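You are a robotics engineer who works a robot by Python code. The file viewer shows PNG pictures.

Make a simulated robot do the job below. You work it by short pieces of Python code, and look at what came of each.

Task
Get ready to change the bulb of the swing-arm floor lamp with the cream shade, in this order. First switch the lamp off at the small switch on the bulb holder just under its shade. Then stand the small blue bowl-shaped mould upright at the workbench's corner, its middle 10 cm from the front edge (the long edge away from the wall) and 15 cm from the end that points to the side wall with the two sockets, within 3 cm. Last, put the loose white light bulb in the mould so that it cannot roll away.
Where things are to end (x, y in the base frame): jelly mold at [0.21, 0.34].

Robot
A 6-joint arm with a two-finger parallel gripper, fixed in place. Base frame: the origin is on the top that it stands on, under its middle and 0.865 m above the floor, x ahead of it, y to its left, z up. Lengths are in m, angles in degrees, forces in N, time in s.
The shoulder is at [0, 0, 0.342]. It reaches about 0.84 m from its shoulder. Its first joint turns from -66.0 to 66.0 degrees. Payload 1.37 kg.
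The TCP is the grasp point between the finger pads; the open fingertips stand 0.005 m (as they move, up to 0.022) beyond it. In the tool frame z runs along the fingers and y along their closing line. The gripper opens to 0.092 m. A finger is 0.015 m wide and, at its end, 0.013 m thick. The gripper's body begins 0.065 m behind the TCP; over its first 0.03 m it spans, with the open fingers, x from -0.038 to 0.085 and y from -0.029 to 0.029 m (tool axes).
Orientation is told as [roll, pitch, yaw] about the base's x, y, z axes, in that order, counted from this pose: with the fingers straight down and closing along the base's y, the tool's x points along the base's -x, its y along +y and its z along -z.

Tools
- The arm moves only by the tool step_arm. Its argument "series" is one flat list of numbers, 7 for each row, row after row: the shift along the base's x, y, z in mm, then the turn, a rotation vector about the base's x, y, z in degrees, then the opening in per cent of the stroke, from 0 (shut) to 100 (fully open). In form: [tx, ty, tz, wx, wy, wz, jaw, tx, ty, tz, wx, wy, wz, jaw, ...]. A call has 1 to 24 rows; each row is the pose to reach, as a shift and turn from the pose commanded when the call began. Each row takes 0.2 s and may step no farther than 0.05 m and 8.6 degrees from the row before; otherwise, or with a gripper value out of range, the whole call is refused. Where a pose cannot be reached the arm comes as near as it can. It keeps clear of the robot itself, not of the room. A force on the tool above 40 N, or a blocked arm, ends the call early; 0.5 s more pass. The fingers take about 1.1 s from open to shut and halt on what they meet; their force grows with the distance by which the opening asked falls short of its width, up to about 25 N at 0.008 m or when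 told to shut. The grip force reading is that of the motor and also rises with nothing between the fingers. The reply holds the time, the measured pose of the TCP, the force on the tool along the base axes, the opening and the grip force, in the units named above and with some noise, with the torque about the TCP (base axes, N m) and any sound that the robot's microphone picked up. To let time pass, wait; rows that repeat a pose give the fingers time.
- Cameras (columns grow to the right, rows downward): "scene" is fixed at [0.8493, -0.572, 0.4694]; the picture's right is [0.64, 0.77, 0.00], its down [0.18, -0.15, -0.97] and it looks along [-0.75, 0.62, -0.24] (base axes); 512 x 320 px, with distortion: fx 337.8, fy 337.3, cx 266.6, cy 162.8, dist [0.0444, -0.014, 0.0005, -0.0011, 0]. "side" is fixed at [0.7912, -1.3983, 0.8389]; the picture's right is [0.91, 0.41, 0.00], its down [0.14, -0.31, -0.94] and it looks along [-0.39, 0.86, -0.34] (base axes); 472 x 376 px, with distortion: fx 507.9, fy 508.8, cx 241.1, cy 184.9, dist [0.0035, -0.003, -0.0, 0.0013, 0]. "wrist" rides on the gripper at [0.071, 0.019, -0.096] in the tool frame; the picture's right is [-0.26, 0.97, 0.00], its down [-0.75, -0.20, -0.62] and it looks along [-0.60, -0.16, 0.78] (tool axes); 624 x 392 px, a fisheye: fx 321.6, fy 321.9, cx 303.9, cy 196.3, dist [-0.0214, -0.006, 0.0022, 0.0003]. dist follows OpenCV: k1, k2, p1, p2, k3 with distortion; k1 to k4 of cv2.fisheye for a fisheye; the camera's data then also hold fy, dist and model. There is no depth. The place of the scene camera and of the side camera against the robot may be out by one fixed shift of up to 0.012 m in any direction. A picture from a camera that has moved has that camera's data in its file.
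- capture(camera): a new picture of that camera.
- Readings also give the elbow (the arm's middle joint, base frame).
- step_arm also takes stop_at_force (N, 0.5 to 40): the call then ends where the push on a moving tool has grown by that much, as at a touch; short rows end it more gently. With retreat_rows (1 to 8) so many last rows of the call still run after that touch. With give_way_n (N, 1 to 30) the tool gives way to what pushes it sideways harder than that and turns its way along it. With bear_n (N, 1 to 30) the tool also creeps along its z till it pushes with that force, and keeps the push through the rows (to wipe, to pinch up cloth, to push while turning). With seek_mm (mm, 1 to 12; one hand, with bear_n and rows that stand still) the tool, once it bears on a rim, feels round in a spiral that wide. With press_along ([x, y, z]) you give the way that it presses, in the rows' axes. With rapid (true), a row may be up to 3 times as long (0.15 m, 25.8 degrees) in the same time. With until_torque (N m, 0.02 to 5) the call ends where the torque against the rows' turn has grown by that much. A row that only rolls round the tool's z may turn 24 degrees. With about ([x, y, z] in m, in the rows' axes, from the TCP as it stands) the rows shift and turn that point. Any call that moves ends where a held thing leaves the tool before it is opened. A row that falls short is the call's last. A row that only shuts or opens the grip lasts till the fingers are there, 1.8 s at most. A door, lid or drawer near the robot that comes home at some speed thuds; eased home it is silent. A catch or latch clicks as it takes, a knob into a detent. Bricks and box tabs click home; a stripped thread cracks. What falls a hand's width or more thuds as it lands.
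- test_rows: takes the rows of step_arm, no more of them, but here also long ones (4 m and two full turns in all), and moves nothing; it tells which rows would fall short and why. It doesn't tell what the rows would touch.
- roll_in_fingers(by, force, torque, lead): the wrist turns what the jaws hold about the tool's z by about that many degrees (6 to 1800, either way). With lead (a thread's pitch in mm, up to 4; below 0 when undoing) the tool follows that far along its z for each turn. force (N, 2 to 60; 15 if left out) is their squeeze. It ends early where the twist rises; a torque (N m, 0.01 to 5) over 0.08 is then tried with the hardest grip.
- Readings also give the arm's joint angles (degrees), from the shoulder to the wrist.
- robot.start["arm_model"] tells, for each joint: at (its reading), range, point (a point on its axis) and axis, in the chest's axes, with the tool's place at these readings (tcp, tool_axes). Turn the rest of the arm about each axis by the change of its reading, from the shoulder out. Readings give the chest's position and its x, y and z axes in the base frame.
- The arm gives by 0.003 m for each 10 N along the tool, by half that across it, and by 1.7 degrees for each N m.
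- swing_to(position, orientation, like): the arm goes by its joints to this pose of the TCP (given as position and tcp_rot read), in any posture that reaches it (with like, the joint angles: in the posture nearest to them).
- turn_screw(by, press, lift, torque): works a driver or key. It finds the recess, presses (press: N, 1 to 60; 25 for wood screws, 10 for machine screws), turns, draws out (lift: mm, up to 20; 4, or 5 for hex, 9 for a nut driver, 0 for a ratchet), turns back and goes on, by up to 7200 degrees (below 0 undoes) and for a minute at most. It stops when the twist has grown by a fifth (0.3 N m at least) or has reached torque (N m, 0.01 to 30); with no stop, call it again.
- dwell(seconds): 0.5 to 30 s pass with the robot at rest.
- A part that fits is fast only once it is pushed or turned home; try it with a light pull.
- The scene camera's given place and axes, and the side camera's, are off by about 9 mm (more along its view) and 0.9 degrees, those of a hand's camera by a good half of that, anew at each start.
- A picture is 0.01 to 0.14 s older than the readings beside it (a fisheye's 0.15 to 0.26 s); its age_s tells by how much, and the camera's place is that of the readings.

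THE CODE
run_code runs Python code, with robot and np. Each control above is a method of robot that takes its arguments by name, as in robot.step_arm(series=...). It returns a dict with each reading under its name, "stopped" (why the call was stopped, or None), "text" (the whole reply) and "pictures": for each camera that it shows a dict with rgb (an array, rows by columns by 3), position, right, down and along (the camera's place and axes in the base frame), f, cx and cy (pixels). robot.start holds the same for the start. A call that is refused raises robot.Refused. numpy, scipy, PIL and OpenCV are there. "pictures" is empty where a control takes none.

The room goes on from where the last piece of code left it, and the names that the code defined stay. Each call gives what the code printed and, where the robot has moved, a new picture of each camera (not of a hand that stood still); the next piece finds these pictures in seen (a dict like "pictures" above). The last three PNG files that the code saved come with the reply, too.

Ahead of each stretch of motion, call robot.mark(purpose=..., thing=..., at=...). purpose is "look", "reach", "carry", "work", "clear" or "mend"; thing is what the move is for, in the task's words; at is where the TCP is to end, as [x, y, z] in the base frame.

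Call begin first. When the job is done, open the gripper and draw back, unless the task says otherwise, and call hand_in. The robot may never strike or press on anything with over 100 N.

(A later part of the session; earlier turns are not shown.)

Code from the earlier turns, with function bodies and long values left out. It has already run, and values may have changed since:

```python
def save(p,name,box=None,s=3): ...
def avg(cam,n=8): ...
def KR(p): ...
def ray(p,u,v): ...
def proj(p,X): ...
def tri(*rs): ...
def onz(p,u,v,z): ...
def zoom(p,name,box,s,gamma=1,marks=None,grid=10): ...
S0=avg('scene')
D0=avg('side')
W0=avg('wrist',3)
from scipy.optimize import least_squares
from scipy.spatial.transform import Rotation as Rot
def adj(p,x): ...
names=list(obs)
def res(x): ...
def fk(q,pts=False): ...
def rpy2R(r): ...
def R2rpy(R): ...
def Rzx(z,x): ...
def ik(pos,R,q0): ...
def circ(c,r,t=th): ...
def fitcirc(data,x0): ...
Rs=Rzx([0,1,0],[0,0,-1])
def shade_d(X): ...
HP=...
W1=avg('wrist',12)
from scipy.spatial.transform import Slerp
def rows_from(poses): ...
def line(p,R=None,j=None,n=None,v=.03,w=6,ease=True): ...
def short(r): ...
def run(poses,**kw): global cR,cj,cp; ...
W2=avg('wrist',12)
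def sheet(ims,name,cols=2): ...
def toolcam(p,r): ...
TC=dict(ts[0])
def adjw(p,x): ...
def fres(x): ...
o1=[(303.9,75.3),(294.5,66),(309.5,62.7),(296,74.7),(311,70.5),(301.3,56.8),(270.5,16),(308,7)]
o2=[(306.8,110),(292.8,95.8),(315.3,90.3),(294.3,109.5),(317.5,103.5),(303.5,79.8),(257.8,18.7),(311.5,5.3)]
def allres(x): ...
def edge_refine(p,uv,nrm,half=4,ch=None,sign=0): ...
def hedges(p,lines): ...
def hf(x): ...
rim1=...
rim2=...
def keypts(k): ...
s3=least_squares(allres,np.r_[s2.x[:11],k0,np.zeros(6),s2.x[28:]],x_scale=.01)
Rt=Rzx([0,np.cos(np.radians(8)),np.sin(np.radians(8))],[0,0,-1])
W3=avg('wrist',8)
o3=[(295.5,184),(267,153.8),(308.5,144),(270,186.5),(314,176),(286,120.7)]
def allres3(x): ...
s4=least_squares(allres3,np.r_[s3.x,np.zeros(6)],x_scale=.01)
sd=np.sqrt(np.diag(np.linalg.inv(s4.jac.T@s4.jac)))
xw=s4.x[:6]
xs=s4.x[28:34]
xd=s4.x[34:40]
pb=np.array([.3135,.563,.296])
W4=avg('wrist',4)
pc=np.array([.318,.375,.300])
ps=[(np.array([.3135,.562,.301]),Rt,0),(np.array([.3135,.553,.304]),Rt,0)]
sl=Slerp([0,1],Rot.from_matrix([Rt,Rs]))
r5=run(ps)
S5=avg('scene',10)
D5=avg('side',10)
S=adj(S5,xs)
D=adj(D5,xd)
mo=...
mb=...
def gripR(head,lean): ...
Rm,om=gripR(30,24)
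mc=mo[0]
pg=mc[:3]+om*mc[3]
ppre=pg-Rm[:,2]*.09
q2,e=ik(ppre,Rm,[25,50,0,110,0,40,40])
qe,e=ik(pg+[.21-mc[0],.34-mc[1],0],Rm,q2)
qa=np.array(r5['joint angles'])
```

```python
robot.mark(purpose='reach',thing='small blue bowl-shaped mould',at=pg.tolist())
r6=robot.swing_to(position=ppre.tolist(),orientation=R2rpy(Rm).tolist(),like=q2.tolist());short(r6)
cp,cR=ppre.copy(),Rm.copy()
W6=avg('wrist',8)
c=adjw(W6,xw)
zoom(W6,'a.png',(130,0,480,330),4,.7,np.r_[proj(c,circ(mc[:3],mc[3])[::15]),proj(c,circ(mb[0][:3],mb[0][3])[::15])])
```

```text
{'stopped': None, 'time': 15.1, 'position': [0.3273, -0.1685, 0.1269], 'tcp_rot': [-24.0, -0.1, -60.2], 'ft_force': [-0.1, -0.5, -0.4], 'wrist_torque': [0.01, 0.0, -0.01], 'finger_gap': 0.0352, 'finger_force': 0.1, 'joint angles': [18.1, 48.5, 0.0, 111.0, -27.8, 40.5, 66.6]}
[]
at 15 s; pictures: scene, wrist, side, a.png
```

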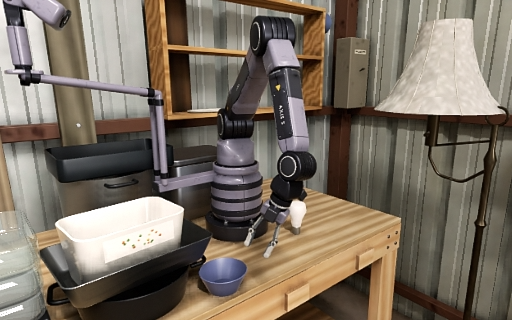

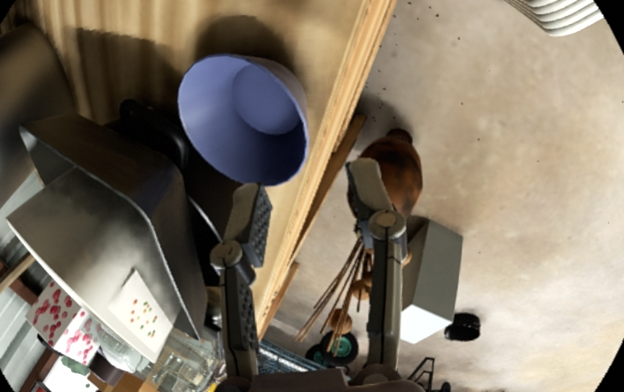

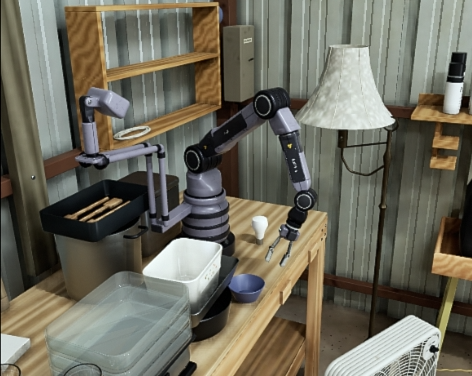

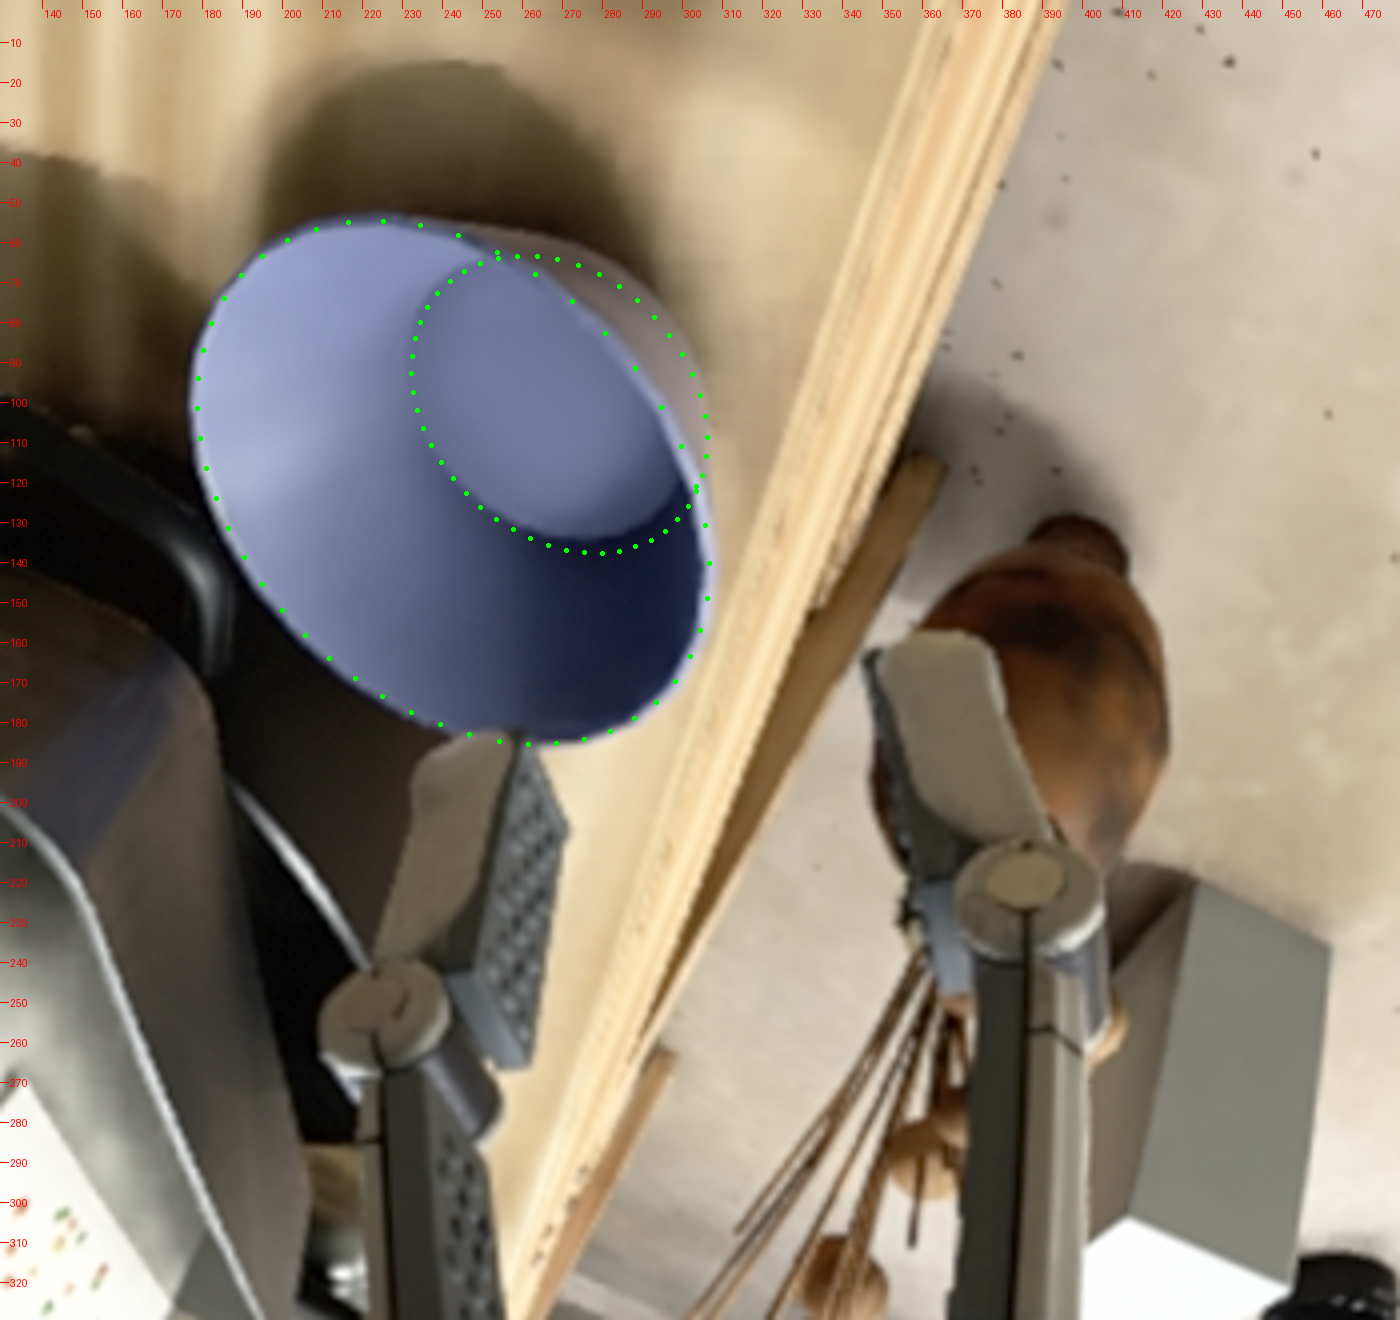

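```python
c=adjw(W6,xw)
rim6=[(176.5,100),(181,77),(200,58.5),(222,52.5),(245,57),(308.3,140),(304,165),(290,180),(272,186),(230,177),(205,159),(185,132)]
mo2=fitcirc([(S,[(198.3,272.5),(205,262.5),(224,256.8),(240,261),(246.4,268),(238,278.5),(220,283.3),(204,280)]),(D,[(228.2,284.5),(235,275.5),(246,273.2),(258,276),(264.3,283),(258,290.8),(246,293.6),(234,291)]),(c,rim6)],mc);print(mo2)
print(fitcirc([(c,[(232.5,90),(236,108),(250,125),(274,134),(292,130),(237,72)])],[.25,-.214,.003,.032]))
print([onz(c,*uv,0) for uv in[(360,0),(333,80),(309,160)]],[onz(c,*uv,0) for uv in[(373,0),(343,80),(316,160)]])
mc=mo2[0]
pg=mc[:3]+om*(mc[3]-.0012)
robot.mark(purpose='reach',thing='small blue bowl-shaped mould',at=pg.tolist())
ps=line(pg,j=24,n=6)+[(pg,Rm,0)]
r7=run(ps)
```

```text
(array([ 0.2491, -0.2128,  0.0442,  0.0551]), array([-0.1, -0.2,  0.1, -1.1, -0.4, -0.3,  0.2,  0.2, -1.6, -0.6,  0. , -0.1,  0.3,  0.2,  0.3, -0.3,  0.7,  0.7, -0.5,  0.2, -0.2, -0.1,  0.7,  0.1, -0.4,
       -0.6, -0.1,  0.4]))
(array([-0.0096, -0.638 , -0.5962,  0.1304]), array([-0.8,  0.4,  0.4, -0.3,  0. ,  0.3]))
[array([ 0.2975, -0.1122,  0.    ]), array([ 0.2968, -0.1744,  0.    ]), array([ 0.298 , -0.2538,  0.    ])] [array([ 0.3052, -0.1092,  0.    ]), array([ 0.3036, -0.1712,  0.    ]), array([ 0.3037, -0.2504,  0.    ])]
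{'stopped': None, 'time': 17.4, 'position': [0.2958, -0.1854, 0.0444], 'tcp_rot': [-24.1, 0.0, -59.9], 'ft_force': [-1.3, -0.1, 0.2], 'wrist_torque': [0.04, 0.03, 0.02], 'finger_gap': 0.0027, 'finger_force': 21.8, 'joint angles': [21.9, 59.6, 0.0, 112.6, -40.9, 29.4, 77.5]}
["joints allow a turn about the tool's z of: [90.0, -250.0]"]
at 17 s; pictures: scene, wrist, side
```

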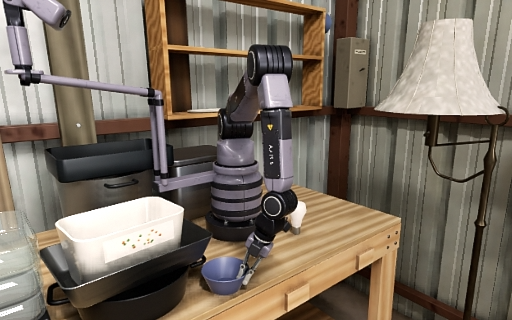

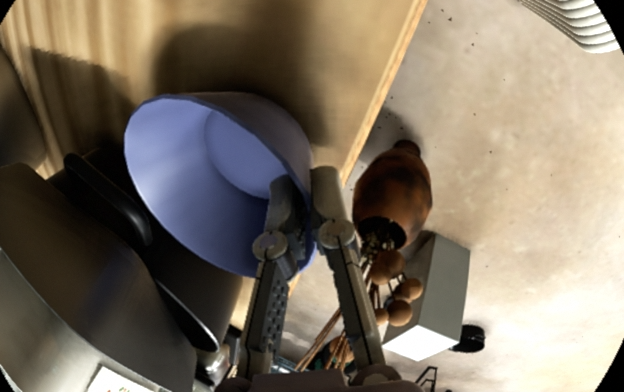

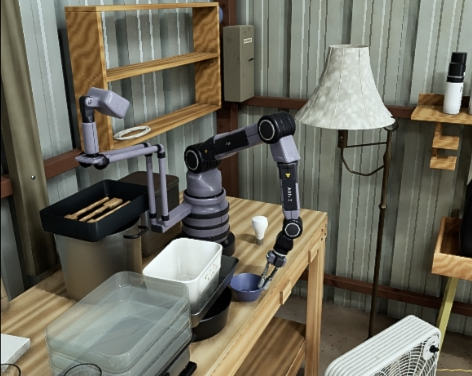

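```python
W7=avg('wrist',4);c7=adjw(W7,xw);c6=adjw(W6,xw)
print(tri(ray(c6,180,147),ray(c7,140,222)),tri(ray(c6,130,106),ray(c7,72,160)))
from scipy.interpolate import PchipInterpolator, CubicSpline
def curve(pts,n,kind='cub'):
    pts=np.array(pts,float);d=np.r_[0,np.cumsum(np.linalg.norm(np.diff(pts,axis=0),axis=1))]
    f=PchipInterpolator(d/d[-1],pts);t=np.arange(1,n+1)/n;s=.15*t+.85*(3*t**2-2*t**3);return f(s),s
off=pg-np.array([mc[0],mc[1],0]);goal=np.array([.208,.339,0])
cs,_=curve([[mc[0],mc[1],0],[.252,-.206,.008],[.262,-.15,.03],[.278,0,.06],[.275,.13,.06],[.235,.28,.04],[.21,.333,.02],goal+[0,0,.010]],22)
ps=[(c+off,Rm,0) for c in cs];print(np.round(cs,3).tolist(),np.linalg.norm(np.diff(cs,axis=0),axis=1).max())
print(robot.test_rows(series=rows_from(ps))['text'])
```

```text
(array([ 0.2051, -0.2493,  0.0541]), [0.0016, 0.0016]) (array([ 0.1467, -0.2292,  0.0551]), [0.0, 0.0])
[[0.251, -0.209, 0.006], [0.254, -0.199, 0.012], [0.257, -0.184, 0.02], [0.26, -0.162, 0.027], [0.264, -0.137, 0.034], [0.268, -0.109, 0.042], [0.272, -0.077, 0.05], [0.276, -0.044, 0.056], [0.278, -0.008, 0.06], [0.278, 0.029, 0.06], [0.277, 0.067, 0.06], [0.276, 0.105, 0.06], [0.274, 0.142, 0.06], [0.268, 0.178, 0.057], [0.259, 0.211, 0.053], [0.249, 0.242, 0.048], [0.239, 0.269, 0.042], [0.229, 0.293, 0.037], [0.219, 0.314, 0.031], [0.212, 0.328, 0.024], [0.209, 0.336, 0.017], [0.208, 0.339, 0.01]] 0.03812404212011618
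every row is in reach
at 17 s; pictures: scene, wrist, side
```

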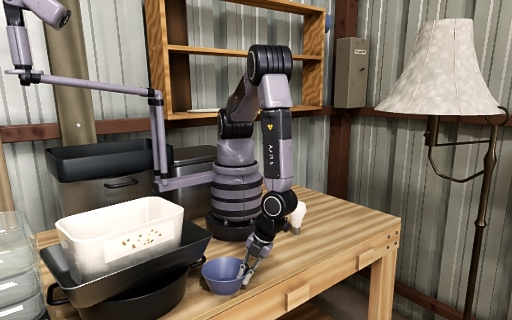

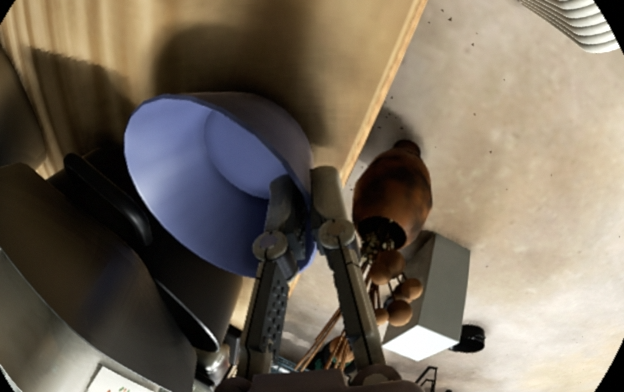

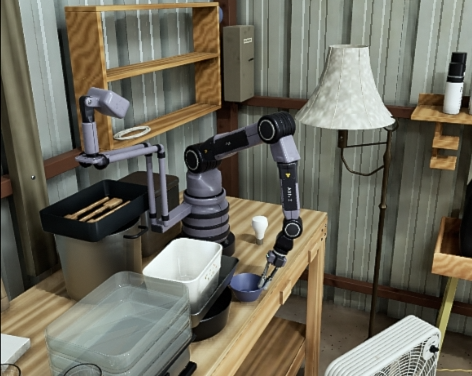

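```python
cs[0]=[.253,-.2075,.003];cs[1]=[.256,-.198,.010];cs[2,0]=.259;cs[3,0]=.262;cs[4,0]=.265
ps=[(c+off,Rm,0) for c in cs]
robot.mark(purpose='carry',thing='small blue bowl-shaped mould',at=(goal+off).tolist())
r8=run(ps)
W8=avg('wrist',4);c8=adjw(W8,xw);S8=avg('scene');D8=avg('side')
cc=np.array(r8['position'])-off
zoom(W8,'a.png',(0,0,624,392),2,.8,proj(c8,circ(cc+[0,0,mc[2]],mc[3])[::15]),grid=20)
```

```text
{'stopped': None, 'time': 22.2, 'position': [0.2554, 0.3665, 0.0543], 'tcp_rot': [-23.9, 0.1, -59.8], 'ft_force': [0.8, -0.1, -0.8], 'wrist_torque': [0.0, -0.01, -0.02], 'finger_gap': 0.0027, 'finger_force': 22.3, 'joint angles': [-51.5, 67.3, 0.0, 80.1, 10.3, 55.5, 103.8]}
["joints allow a turn about the tool's z of: [60.0, -270.0]"]
at 22 s; pictures: scene, wrist, side, a.png
```

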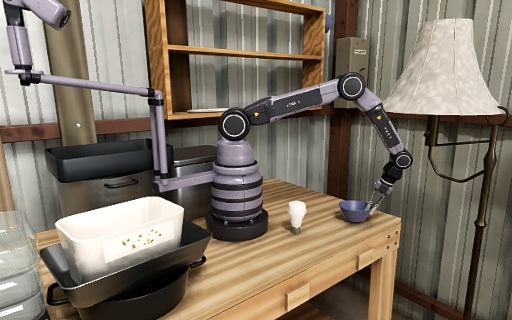

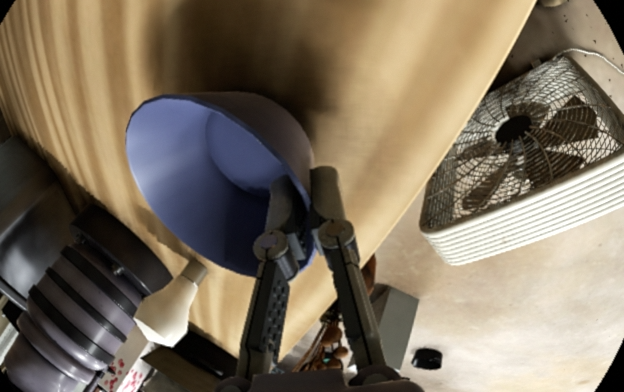

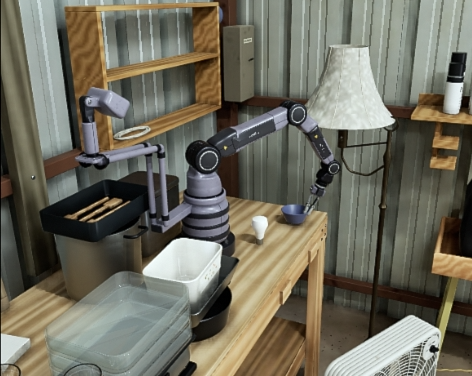

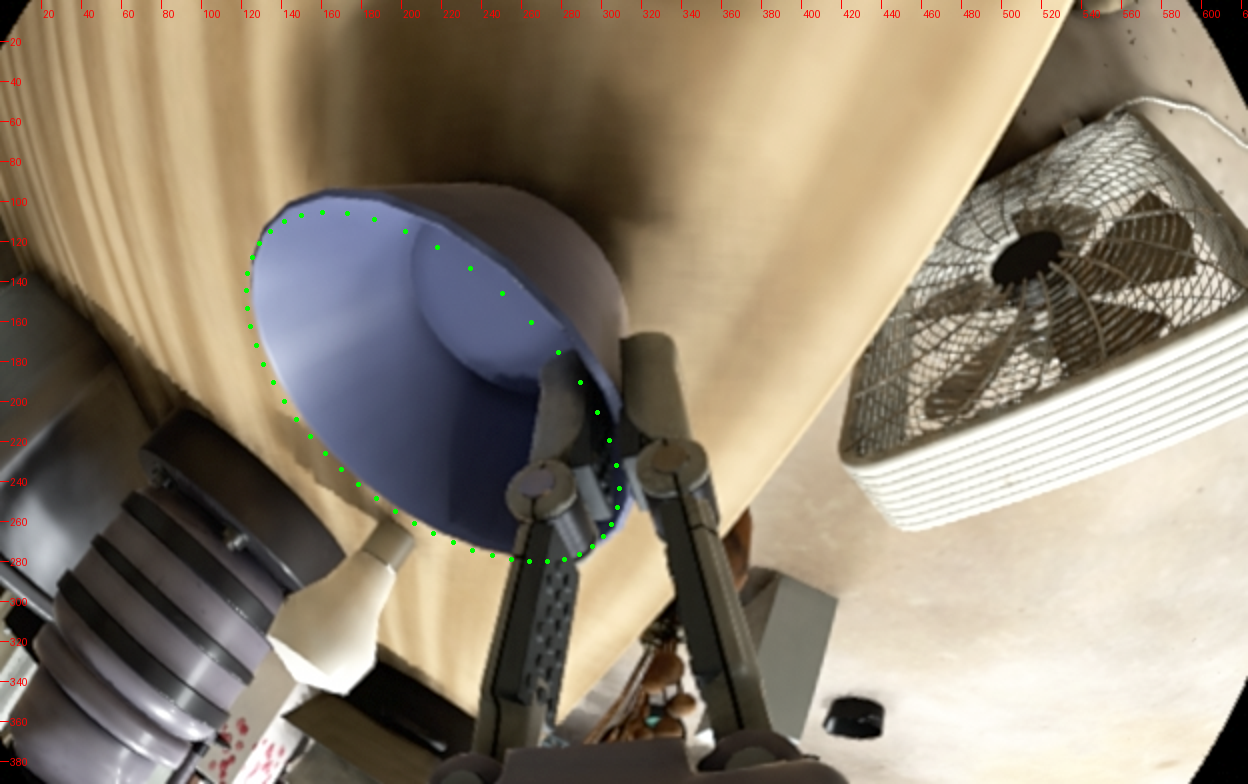

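```python
pd_=goal+off+[0,0,-.0008]
r9=run(line(pd_,n=3),stop_at_force=5)
W9=avg('wrist',10);c9=adjw(W9,xw)
zoom(W9,'a.png',(115,240,235,365),9,.9)
print([onz(c8,*uv,0) for uv in[(536,1),(481,100),(424,182),(380,247)]])
```

```text
{'stopped': "stopped in row 3: the force on the tool changed by as much as was asked; the commanded pose now lies on the row's line, as far along as the tool got", 'time': 23.6, 'position': [0.257, 0.3666, 0.0444], 'tcp_rot': [-24.1, 0.0, -59.7], 'ft_force': [0.3, 0.0, 0.5], 'wrist_torque': [0.01, 0.0, 0.0], 'finger_gap': 0.0027, 'finger_force': 21.4, 'joint angles': [-51.4, 68.6, 0.0, 79.3, 10.4, 55.1, 103.5]}
["joints allow a turn about the tool's z of: [60.0, -270.0]", "stopped in row 3: the force on the tool changed by as much as was asked; the commanded pose now lies on the row's line, as far along as the tool got"]
[array([0.3021, 0.4719, 0.    ]), array([0.3019, 0.4214, 0.    ]), array([0.3006, 0.368 , 0.    ]), array([0.3026, 0.306 , 0.    ])]
at 24 s; pictures: scene, wrist, side, a.png
```

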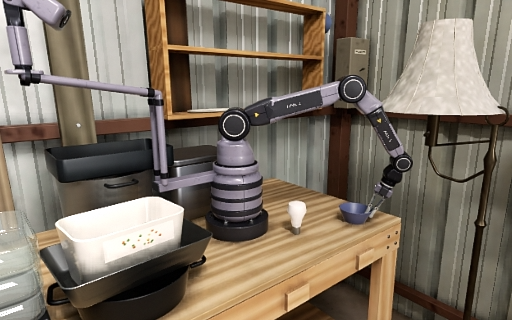

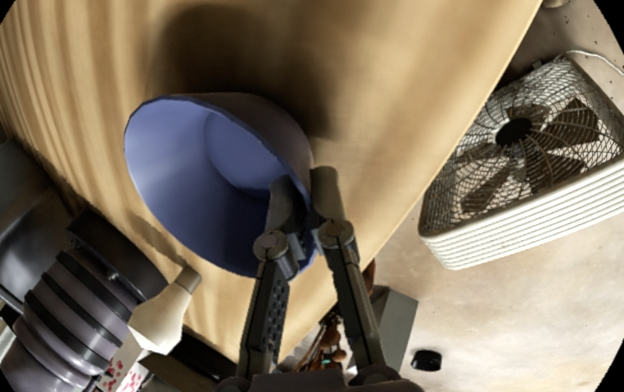

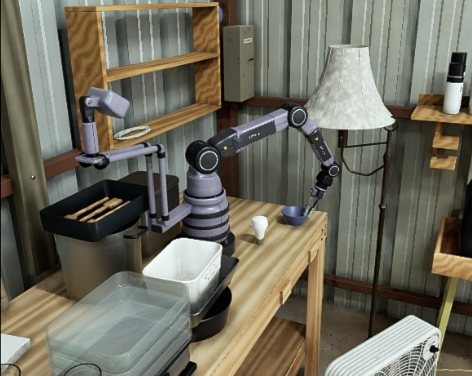

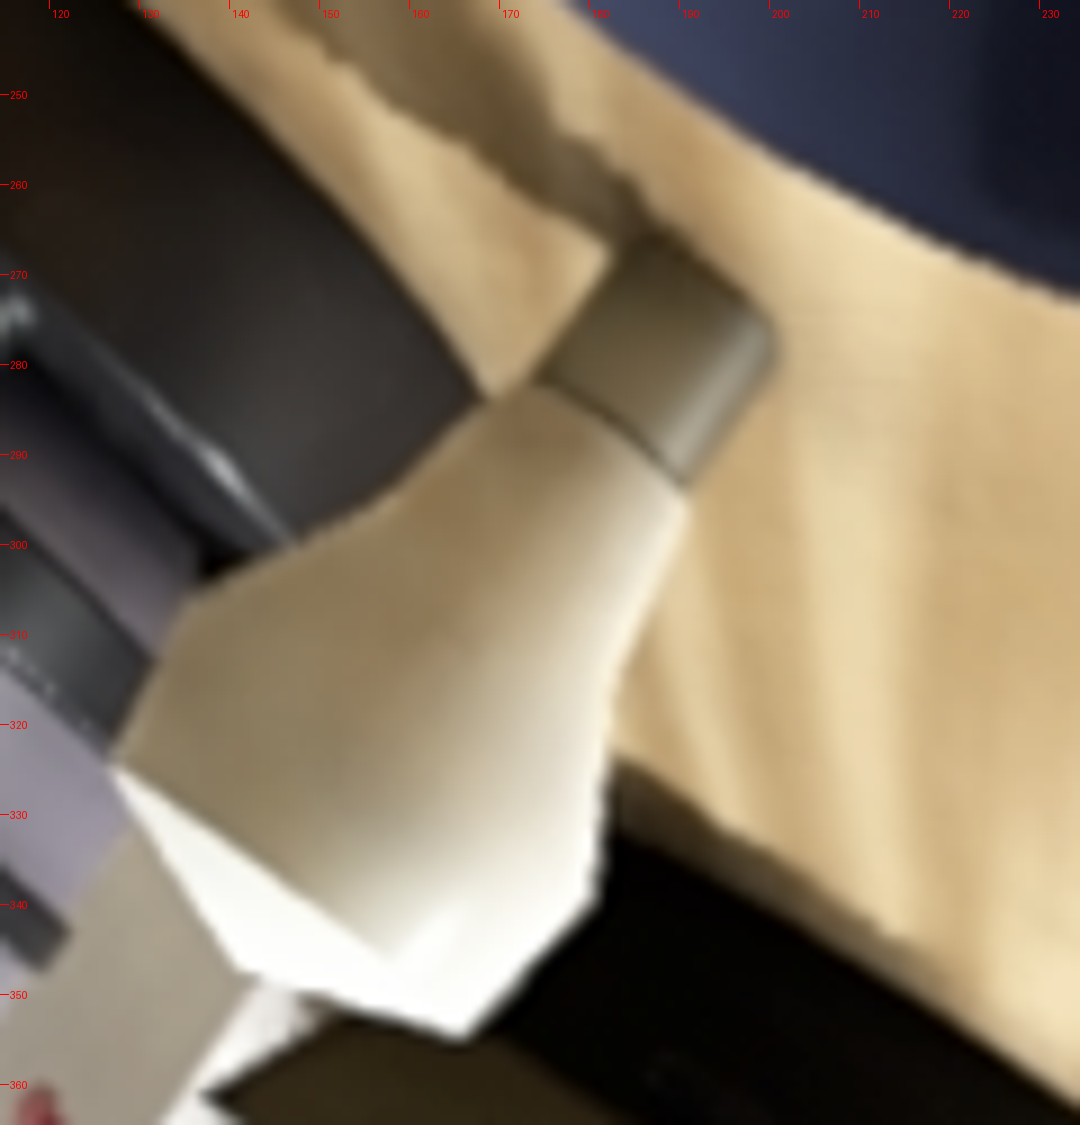

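```python
prof_px=[((185.5,265),(201.3,279)),((173.5,281),(191,293.5)),((157.5,295.5),(183,315)),((135,306.3),(181,339.5)),((126.7,324.3),(166,355.5))]
for l,r in prof_px: pass
b0=tri(ray(S,295.6,232.6),ray(D,259,243.2),ray(c9,193.4,272));print(b0, onz(c9,193.4,272,0))
b1=tri(ray(S,296.5,209.2),ray(D,259.3,223.5),ray(c9,158,323));print(b1)
bx=b1[0][:2]
o=c9['position'];n=np.r_[bx-o[:2],0];n/=np.linalg.norm(n);t=np.cross(n,[0,0,1])
def onp(uv):
    o,d=ray(c9,*uv);X=o+d*((np.r_[bx,0]-o)@n)/(d@n);return np.array([(X-np.r_[bx,0])@t,X[2]])
for l,r in prof_px:
    a,b=onp(l),onp(r);print(a,b,'r',abs(a[0]-b[0])/2,'z',(a[1]+b[1])/2)
print(onp((140.7,347.5)),o)
# mould's inner floor
P_=np.array([onz(c6,*uv,.003) for uv in [(232.5,90),(236,108),(250,125),(274,134),(292,130),(237,72)]]);print(np.hypot(*(P_[:,:2]-mc[:2]).T))
P_=np.array([onz(c6,*uv,.0045) for uv in [(232.5,90),(236,108),(250,125),(274,134),(292,130),(237,72)]]);print(np.hypot(*(P_[:,:2]-mc[:2]).T))
```

```text
(array([ 0.1535,  0.1195, -0.0023]), [0.0017, 0.0004, 0.0018]) [0.158  0.1302 0.    ]
(array([0.1539, 0.1211, 0.0746]), [0.0029, 0.0006, 0.0034])
[ 0.0111 -0.0044] [-0.0133 -0.0023] r 0.01220193836519079 z -0.003345957189031898
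[0.0113 0.0205] [-0.0131  0.0198] r 0.012179929780780026 z 0.020131723602534006
[0.0162 0.0461] [-0.0192  0.0464] r 0.01770816639117102 z 0.04626443040995056
[0.0292 0.0725] [-0.0322  0.0715] r 0.030668757584200585 z 0.07198155470558582
[0.0251 0.0949] [-0.028   0.0969] r 0.026553124197575138 z 0.09588695765008781
[-0.001   0.1064] [0.2663 0.4644 0.1199]
[0.0301 0.0308 0.031  0.0314 0.0329 0.0322]
[0.0292 0.0294 0.0296 0.0305 0.0328 0.0319]
at 24 s; pictures: none, as the robot has not moved
```

```python
cp=np.array([pd_[0],pd_[1],.0442]);cR=Rm.copy()
bc=np.array([.1545,.1205,.075]);hb=np.arctan2(bc[1],bc[0]);ob=np.array([np.cos(hb),np.sin(hb),0])
Rb=Rzx(-ob*np.sin(np.radians(80))+np.array([0,0,-np.cos(np.radians(80))]),[0,0,1])
pbpre=bc-Rb[:,2]*.07
pup=cp-Rm[:,2]*.06
qu,e=ik(pup,Rm,r9['joint angles']);qb,e2=ik(pbpre,Rb,[-38,80,0,85,0,85,0]);print(qu,e,qb,e2,ik(bc-Rb[:,2]*.012,Rb,qb))
def tipz(g): return np.interp(g,[0,.0348,.06,.075,.092],[.022,.0206,.016,.0118,.0045])
def hand(p,R,g):
    pts=[[x,s*(g/2+y),tipz(g)-z] for x in(-.0075,.0075) for s in(-1,1) for y in(0,.013) for z in(0,.02,.04)]+[[x,y,z] for x in(-.04,0,.05,.1) for y in (-.035,.045) for z in (-.065,-.1,-.13)]+[[x,y,z] for x in(-.035,.035) for y in (-.04,.04) for z in (-.16,-.2,-.23)]
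    return p+np.array(pts)@R.T
def cyl_d(H,c,r,h): return np.hypot(np.maximum(np.hypot(*(H[:,:2]-c[:2]).T)-r,0),np.maximum(H[:,2]-h,0)).min()
p0=cp.copy()
psA=[(p0,Rm,22)]+[(p0-Rm[:,2]*d,Rm,22) for d in(.012,.036,.06)]
psB=[];n=19
for i in range(1,n+1):
    t=i/n;s_=.4*t+.6*(3*t*t-2*t**3);p,R=fk(qu+(qb-qu)*s_);p=p+[0,0,.008*np.sin(np.pi*s_)]
    if i==n:p,R=pbpre,Rb
    psB.append((p,R,22+78*np.clip((t-.35)/.5,0,1)))
pr=psA[-1]
for p,R,j in psB:
    H=hand(p,R,j*.00092);print(p,round(np.linalg.norm(p-pr[0]),3),round(np.degrees(Rot.from_matrix(R@pr[1].T).magnitude()),1),round(cyl_d(H,goal,.056,.045),3),round(cyl_d(H,bc,.031,.108),3),round(shade_d(H),3));pr=(p,R)
print(robot.test_rows(series=rows_from(psA+psB))['text'])
```

```text
[-50.5126  64.0332   0.      75.6088   9.1772  63.2957 104.7188] 0.0 [-37.9457  77.9964   0.      87.7256  -0.0075  94.2825  -0.0009] 0.0 (array([-37.9448,  77.2601,   0.    , 100.2971,  -0.0089,  82.4472,   0.001 ]), 0.0)
[0.2744 0.3715 0.0971] 0.007 2.8 0.034 0.218 0.054
[0.2725 0.3627 0.0946] 0.009 3.8 0.028 0.208 0.056
[0.27   0.3519 0.092 ] 0.011 4.7 0.022 0.197 0.059
[0.267  0.3395 0.0894] 0.013 5.4 0.015 0.184 0.064
[0.2635 0.3259 0.0869] 0.014 6.1 0.013 0.17 0.071
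[0.2595 0.3113 0.0847] 0.015 6.6 0.009 0.155 0.079
[0.2551 0.2961 0.083 ] 0.016 7.0 0.008 0.139 0.09
[0.2504 0.2807 0.0817] 0.016 7.3 0.008 0.121 0.103
[0.2455 0.2654 0.0808] 0.016 7.6 0.007 0.103 0.117
[0.2405 0.2504 0.0803] 0.016 7.7 0.014 0.087 0.132
[0.2356 0.236  0.0803] 0.015 7.6 0.023 0.074 0.149
[0.2308 0.2225 0.0806] 0.014 7.5 0.028 0.064 0.165
[0.2263 0.21   0.0812] 0.013 7.2 0.032 0.058 0.183
[0.2221 0.1986 0.0821] 0.012 6.9 0.037 0.053 0.193
[0.2184 0.1886 0.0831] 0.011 6.4 0.038 0.051 0.201
[0.2152 0.18   0.0842] 0.009 5.7 0.04 0.052 0.208
[0.2125 0.1727 0.0853] 0.008 4.9 0.042 0.05 0.212
[0.2104 0.167  0.0863] 0.006 4.0 0.043 0.048 0.217
[0.2089 0.1629 0.0872] 0.004 3.0 0.043 0.047 0.22
every row is in reach
at 24 s; pictures: scene, wrist, side
```

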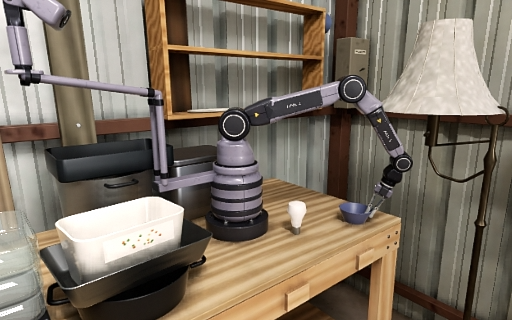

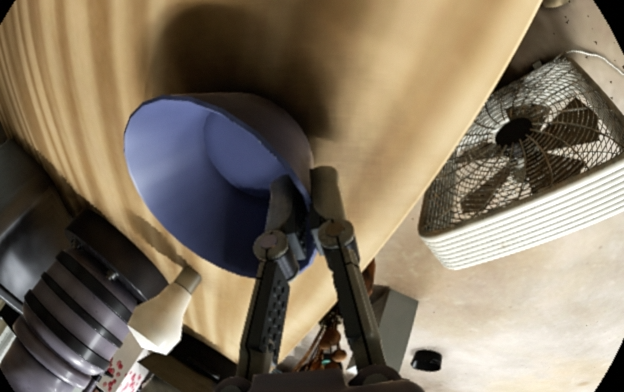

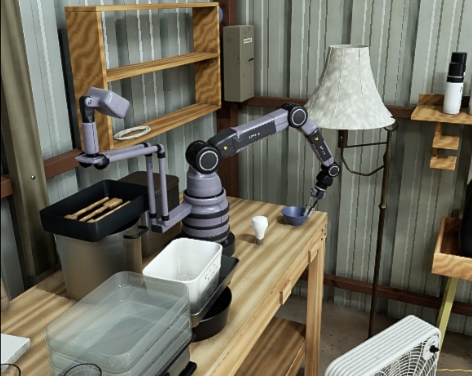

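```python
W5=avg('wrist',1)
sh3=fitcirc([(adjw(W1,xw),rim1),(adjw(W2,xw),rim2),(S,[(374.5,109),(405,113.3),(430,114.2),(460,114.8),(490,114),(505,112.5)]),(D,[(294.7,117),(315,126),(335,128.5),(355,129),(380,127),(395,120)])],[.315,.62,.37,.2])[0];print(sh3)
rimP=circ([.314,.617,.369],.2)
def arm_d(q):
    J=fk(q,True)[2];return min(np.linalg.norm(rimP-(J[4]+(J[5]-J[4])*t),axis=1).min() for t in np.linspace(0,1,30))
print('now',arm_d(r9['joint angles']))
psA=[(p0,Rm,22)]+[(p0-Rm[:,2]*d,Rm,22) for d in(.012,.034)]
pa_=psA[-1][0];qu,_=ik(pa_,Rm,qu)
n=19;way=np.array([pa_,pa_+[.003,-.014,.022],[.264,.31,.112],[.24,.235,.105],pbpre-Rb[:,2]*.015+[0,0,.002],pbpre])
d=np.r_[0,np.cumsum(np.linalg.norm(np.diff(way,axis=0),axis=1))];f=PchipInterpolator(d/d[-1],way)
psB=[]
for i in range(1,n+1):
    t=i/n;s_=.4*t+.6*(3*t*t-2*t**3);_,R=fk(qu+(qb-qu)*s_);p=f(.4*t+.6*np.sin(t*np.pi/2))
    if i==n:p,R=pbpre,Rb
    psB.append((p,R,22+78*np.clip((t-.35)/.5,0,1)))
pr=psA[-1];q=qu
for p,R,j in psA[-1:]+psB:
    q,e=ik(p,R,q);H=hand(p,R,j*.00092);print(p,round(np.linalg.norm(p-pr[0]),3),round(np.degrees(Rot.from_matrix(R@pr[1].T).magnitude()),1),round(cyl_d(H,goal,.056,.045),3),round(cyl_d(H,bc,.031,.108),3),round(arm_d(q),3),round(q[5]));pr=(p,R)
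```

```text
[0.3152 0.6393 0.3755 0.2091]
now 0.07615607843524518
[0.2667 0.3729 0.0753] 0.0 0.0 0.014 0.217 0.063 59
[0.2692 0.3647 0.0913] 0.018 2.8 0.025 0.21 0.06 62
[0.2695 0.3533 0.1006] 0.015 3.8 0.03 0.199 0.062 64
[0.268  0.3379 0.107 ] 0.017 4.7 0.033 0.183 0.068 66
[0.2657 0.3208 0.1111] 0.018 5.4 0.037 0.167 0.076 67
[0.2631 0.305  0.112 ] 0.016 6.1 0.038 0.151 0.085 69
[0.2593 0.29   0.1113] 0.015 6.6 0.038 0.137 0.094 71
[0.2545 0.2755 0.11  ] 0.015 7.0 0.037 0.121 0.103 73
[0.2494 0.2616 0.1085] 0.015 7.4 0.036 0.104 0.111 75
[0.2445 0.2482 0.1068] 0.014 7.6 0.038 0.089 0.119 77
[0.2402 0.2355 0.1051] 0.014 7.7 0.041 0.076 0.127 80
[0.2367 0.2231 0.1033] 0.013 7.6 0.046 0.067 0.135 82
[0.2339 0.211  0.1013] 0.013 7.5 0.049 0.061 0.144 84
[0.2313 0.1998 0.0991] 0.012 7.2 0.053 0.058 0.151 87
[0.2285 0.1899 0.0969] 0.01 6.8 0.053 0.055 0.158 89
[0.2255 0.1816 0.0948] 0.009 6.3 0.051 0.056 0.164 90
[0.2223 0.1749 0.0928] 0.008 5.7 0.05 0.058 0.168 92
[0.2186 0.1697 0.0909] 0.007 4.9 0.049 0.056 0.172 93
[0.2136 0.1659 0.0889] 0.007 4.0 0.047 0.051 0.175 94
[0.2089 0.1629 0.0872] 0.006 3.0 0.043 0.047 0.177 94
at 24 s; pictures: none, as the robot has not moved
```

```python
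robot.mark(purpose='clear',thing='small blue bowl-shaped mould',at=pa_.tolist())
r10=run(psA)
if not r10['stopped'] and r10['finger_gap']>.015:
    robot.mark(purpose='reach',thing='loose white light bulb',at=(bc-Rb[:,2]*.01).tolist())
    r11=run(psB)
    W11=avg('wrist',8);c11=adjw(W11,xw)
    prof=[(.012,0),(.012,.023),(.0175,.048),(.030,.074),(.026,.097)]
    zoom(W11,'a.png',(170,0,450,260),5,1.,np.concatenate([proj(c11,circ([bc[0],bc[1],z],r)[::20]) for r,z in prof]))
    print(cp,R2rpy(cR))
```

```text
{'stopped': None, 'time': 25.1, 'position': [0.2666, 0.3717, 0.0771], 'tcp_rot': [-24.0, -0.1, -59.8], 'ft_force': [0.0, 1.1, -0.3], 'wrist_torque': [0.0, 0.0, -0.03], 'finger_gap': 0.0198, 'finger_force': 0.1, 'joint angles': [-50.9, 65.6, 0.0, 77.8, 9.6, 59.5, 104.1]}
["joints allow a turn about the tool's z of: [60.0, -270.0]"]
{'stopped': None, 'time': 29.3, 'position': [0.2099, 0.1616, 0.0884], 'tcp_rot': [-0.1, 80.2, 38.2], 'ft_force': [0.2, 0.1, -1.0], 'wrist_torque': [0.0, 0.0, 0.0], 'finger_gap': 0.0921, 'finger_force': 0.0, 'joint angles': [-37.9, 78.0, 0.0, 87.8, -0.2, 94.5, -0.1]}
["joints allow a turn about the tool's z of: [170.0, -170.0]"]
[0.2089 0.1629 0.0872] [ 0.     80.     37.9519]
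at 29 s; pictures: scene, wrist, side, a.png
```

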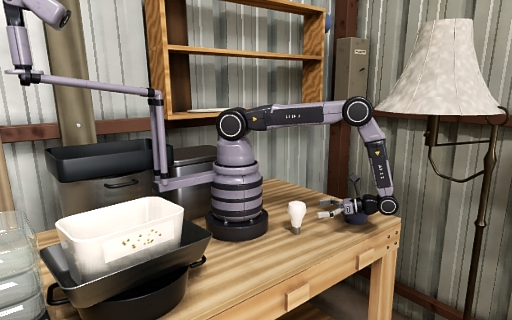

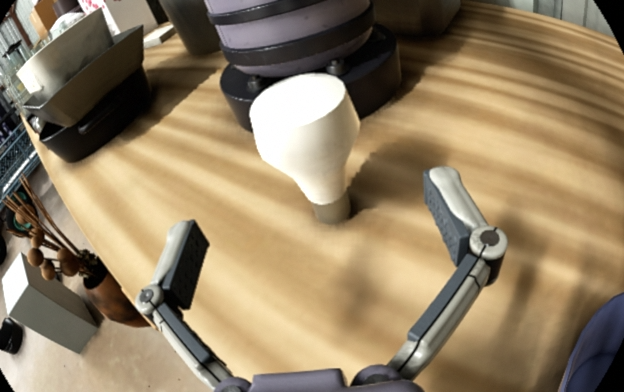

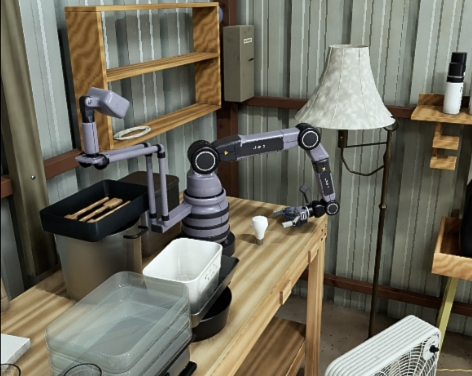

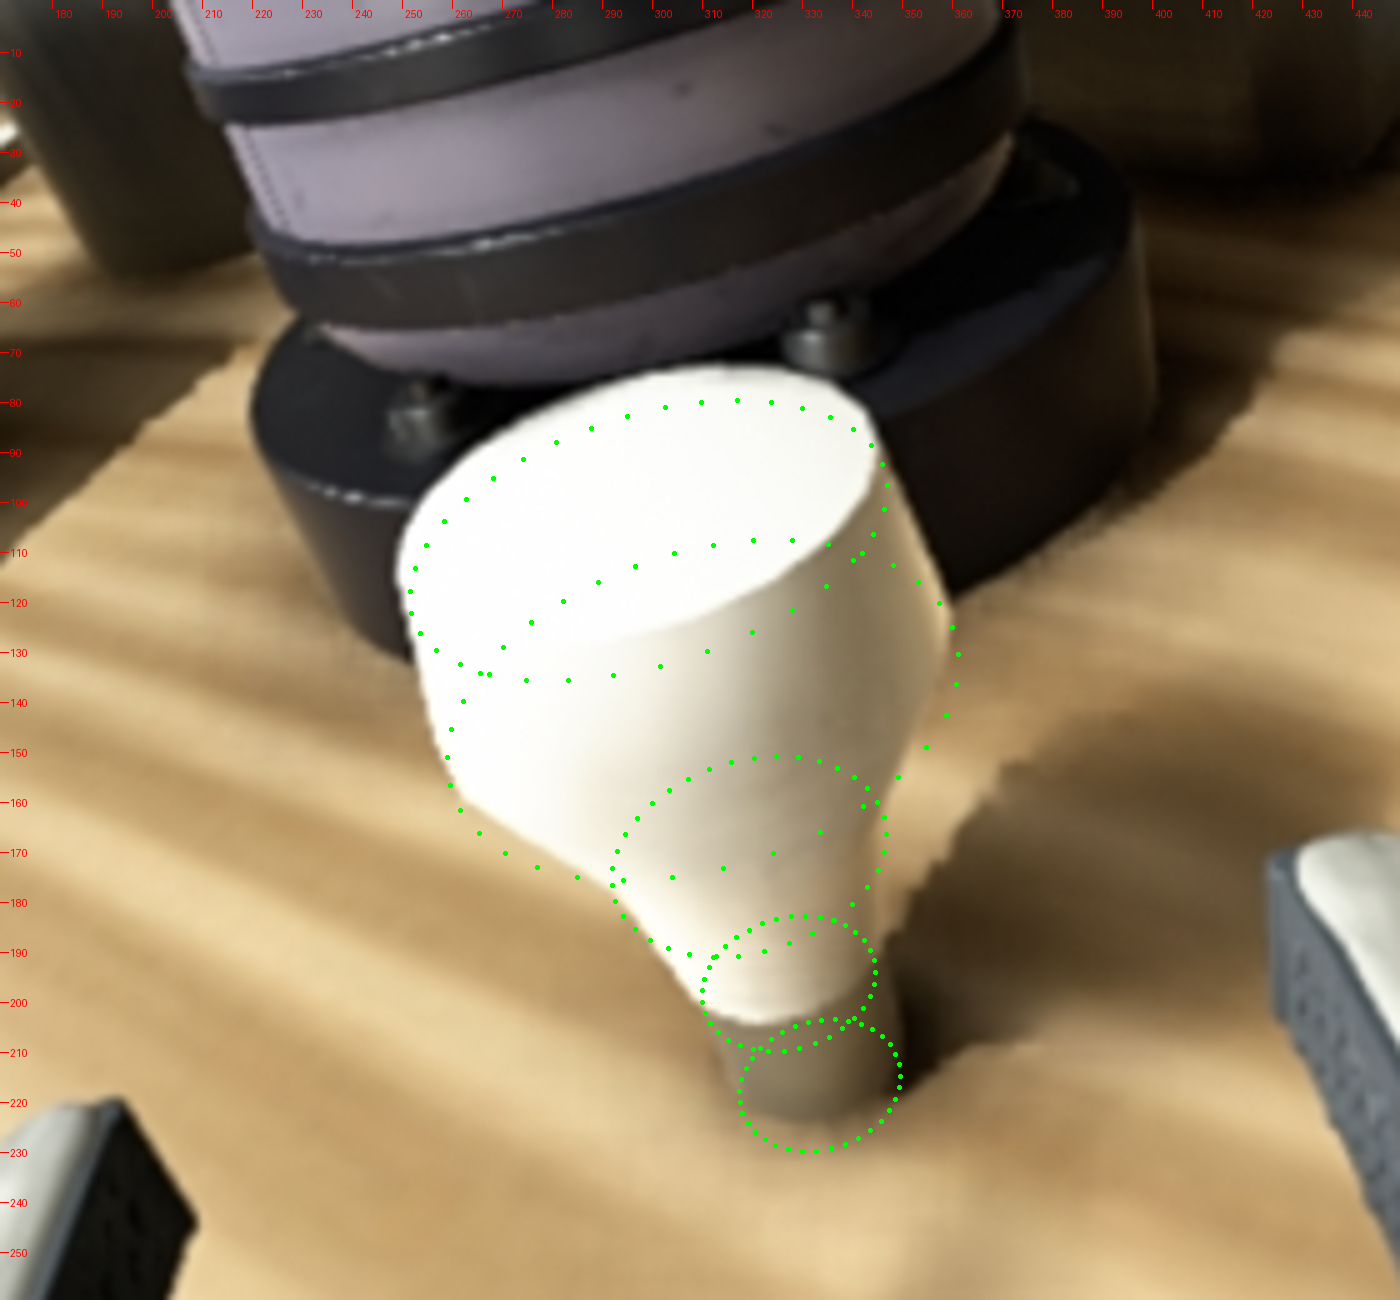

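```python
top=[(248.8,113),(255,97),(270,84),(292,75),(315,72),(335,76),(345.3,88),(341,102),(325,115),(303,124),(285,127.5)]
bot=[(316.5,217),(322,222),(331,224),(342,221.5),(349,214),(350,208)]
def f(x):
    r=[np.hypot(*(onz(c11,*uv,x[2])[:2]-x[:2]))-x[3] for uv in top]+[np.hypot(*(onz(c11,*uv,0)[:2]-x[:2]))-x[4] for uv in bot]
    return np.array(r)*1000
s=least_squares(f,[.153,.118,.097,.026,.012]);print(s.x,np.round(s.fun,1))
for z in(.095,.097,.099,.101):
    s_=least_squares(lambda x:f(np.r_[x[:2],z,x[2],.012])[:len(top)],[.153,.118,.026]);print(z,s_.x)
bx=s.x[:2];o=c9['position'];n=np.r_[bx-o[:2],0];n/=np.linalg.norm(n);t=np.cross(n,[0,0,1])
for l,r in prof_px:
    a,b=onp(l),onp(r);print('off',(a[0]+b[0])/2,'r',abs(a[0]-b[0])/2,'z',(a[1]+b[1])/2)
print(onp((140.7,347.5)))
tc=toolcam(W11,{'tcp_rot':R2rpy(cR),'position':cp});print(tc['position'],TC['position'])
print([np.hypot(*(onz(c11,*uv,.0442)[:2]-goal[:2])) for uv in[(622,293),(598,315),(577,350),(565,388)]])
```

```text
[0.1501 0.1167 0.0989 0.0275 0.013 ] [-0.4 -0.1  1.1  0.7 -0.4 -1.1 -0.9  0.1  0.5  0.4  0.2 -0.3 -0.6 -0.5  0.5  0.6  0.4]
0.095 [0.1455 0.1114 0.0288]
0.097 [0.148  0.114  0.0282]
0.099 [0.1506 0.1166 0.0275]
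0.101 [0.1532 0.1192 0.0269]
off -0.003347955399250738 r 0.012383544676164813 z -0.005175884520442424
off -0.003147984301624109 r 0.012361125846028057 z 0.018650391348137882
off -0.003788415215072151 r 0.01797198802270535 z 0.045170294975647104
off -0.0037994238839870118 r 0.03112567587146177 z 0.07126906606484373
off -0.003730074984922971 r 0.026948665062391512 z 0.0955302878994175
[-0.0033  0.1062]
[ 0.0725  0.0173 -0.097 ] [ 0.071   0.018  -0.0958]
[np.float64(0.051276651729930914), np.float64(0.04791712914825464), np.float64(0.047206081027402716), np.float64(0.04772818129776453)]
at 29 s; pictures: none, as the robot has not moved
```

```python
bc=np.array([.1505,.1170,.077])
pgb=bc-Rb[:,2]*.0085
robot.mark(purpose='reach',thing='loose white light bulb',at=pgb.tolist())
ps=line(pgb,j=84,n=5)+[(pgb,Rb,61)]
r12=run(ps)
W12=avg('wrist',6);c12=adjw(W12,xw);S12=avg('scene');D12=avg('side')
zoom(W12,'a.png',(150,60,470,330),4,1.,proj(c12,circ([bc[0],bc[1],.099],.0275)[::20]))
sheet([zoom(S12,None,(275,165,385,245),8,.8),zoom(D12,None,(235,180,345,260),8,.8)],'b.png')
```

```text
{'stopped': None, 'time': 31.3, 'position': [0.1567, 0.1216, 0.078], 'tcp_rot': [0.3, 80.0, 38.5], 'ft_force': [0.3, -1.4, -0.3], 'wrist_torque': [-0.01, -0.02, -0.02], 'finger_gap': 0.0593, 'finger_force': 5.3, 'joint angles': [-38.0, 76.9, 0.0, 102.5, -0.2, 80.6, -0.1]}
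["joints allow a turn about the tool's z of: [170.0, -170.0]"]
at 31 s; pictures: scene, wrist, side, a.png, b.png
```

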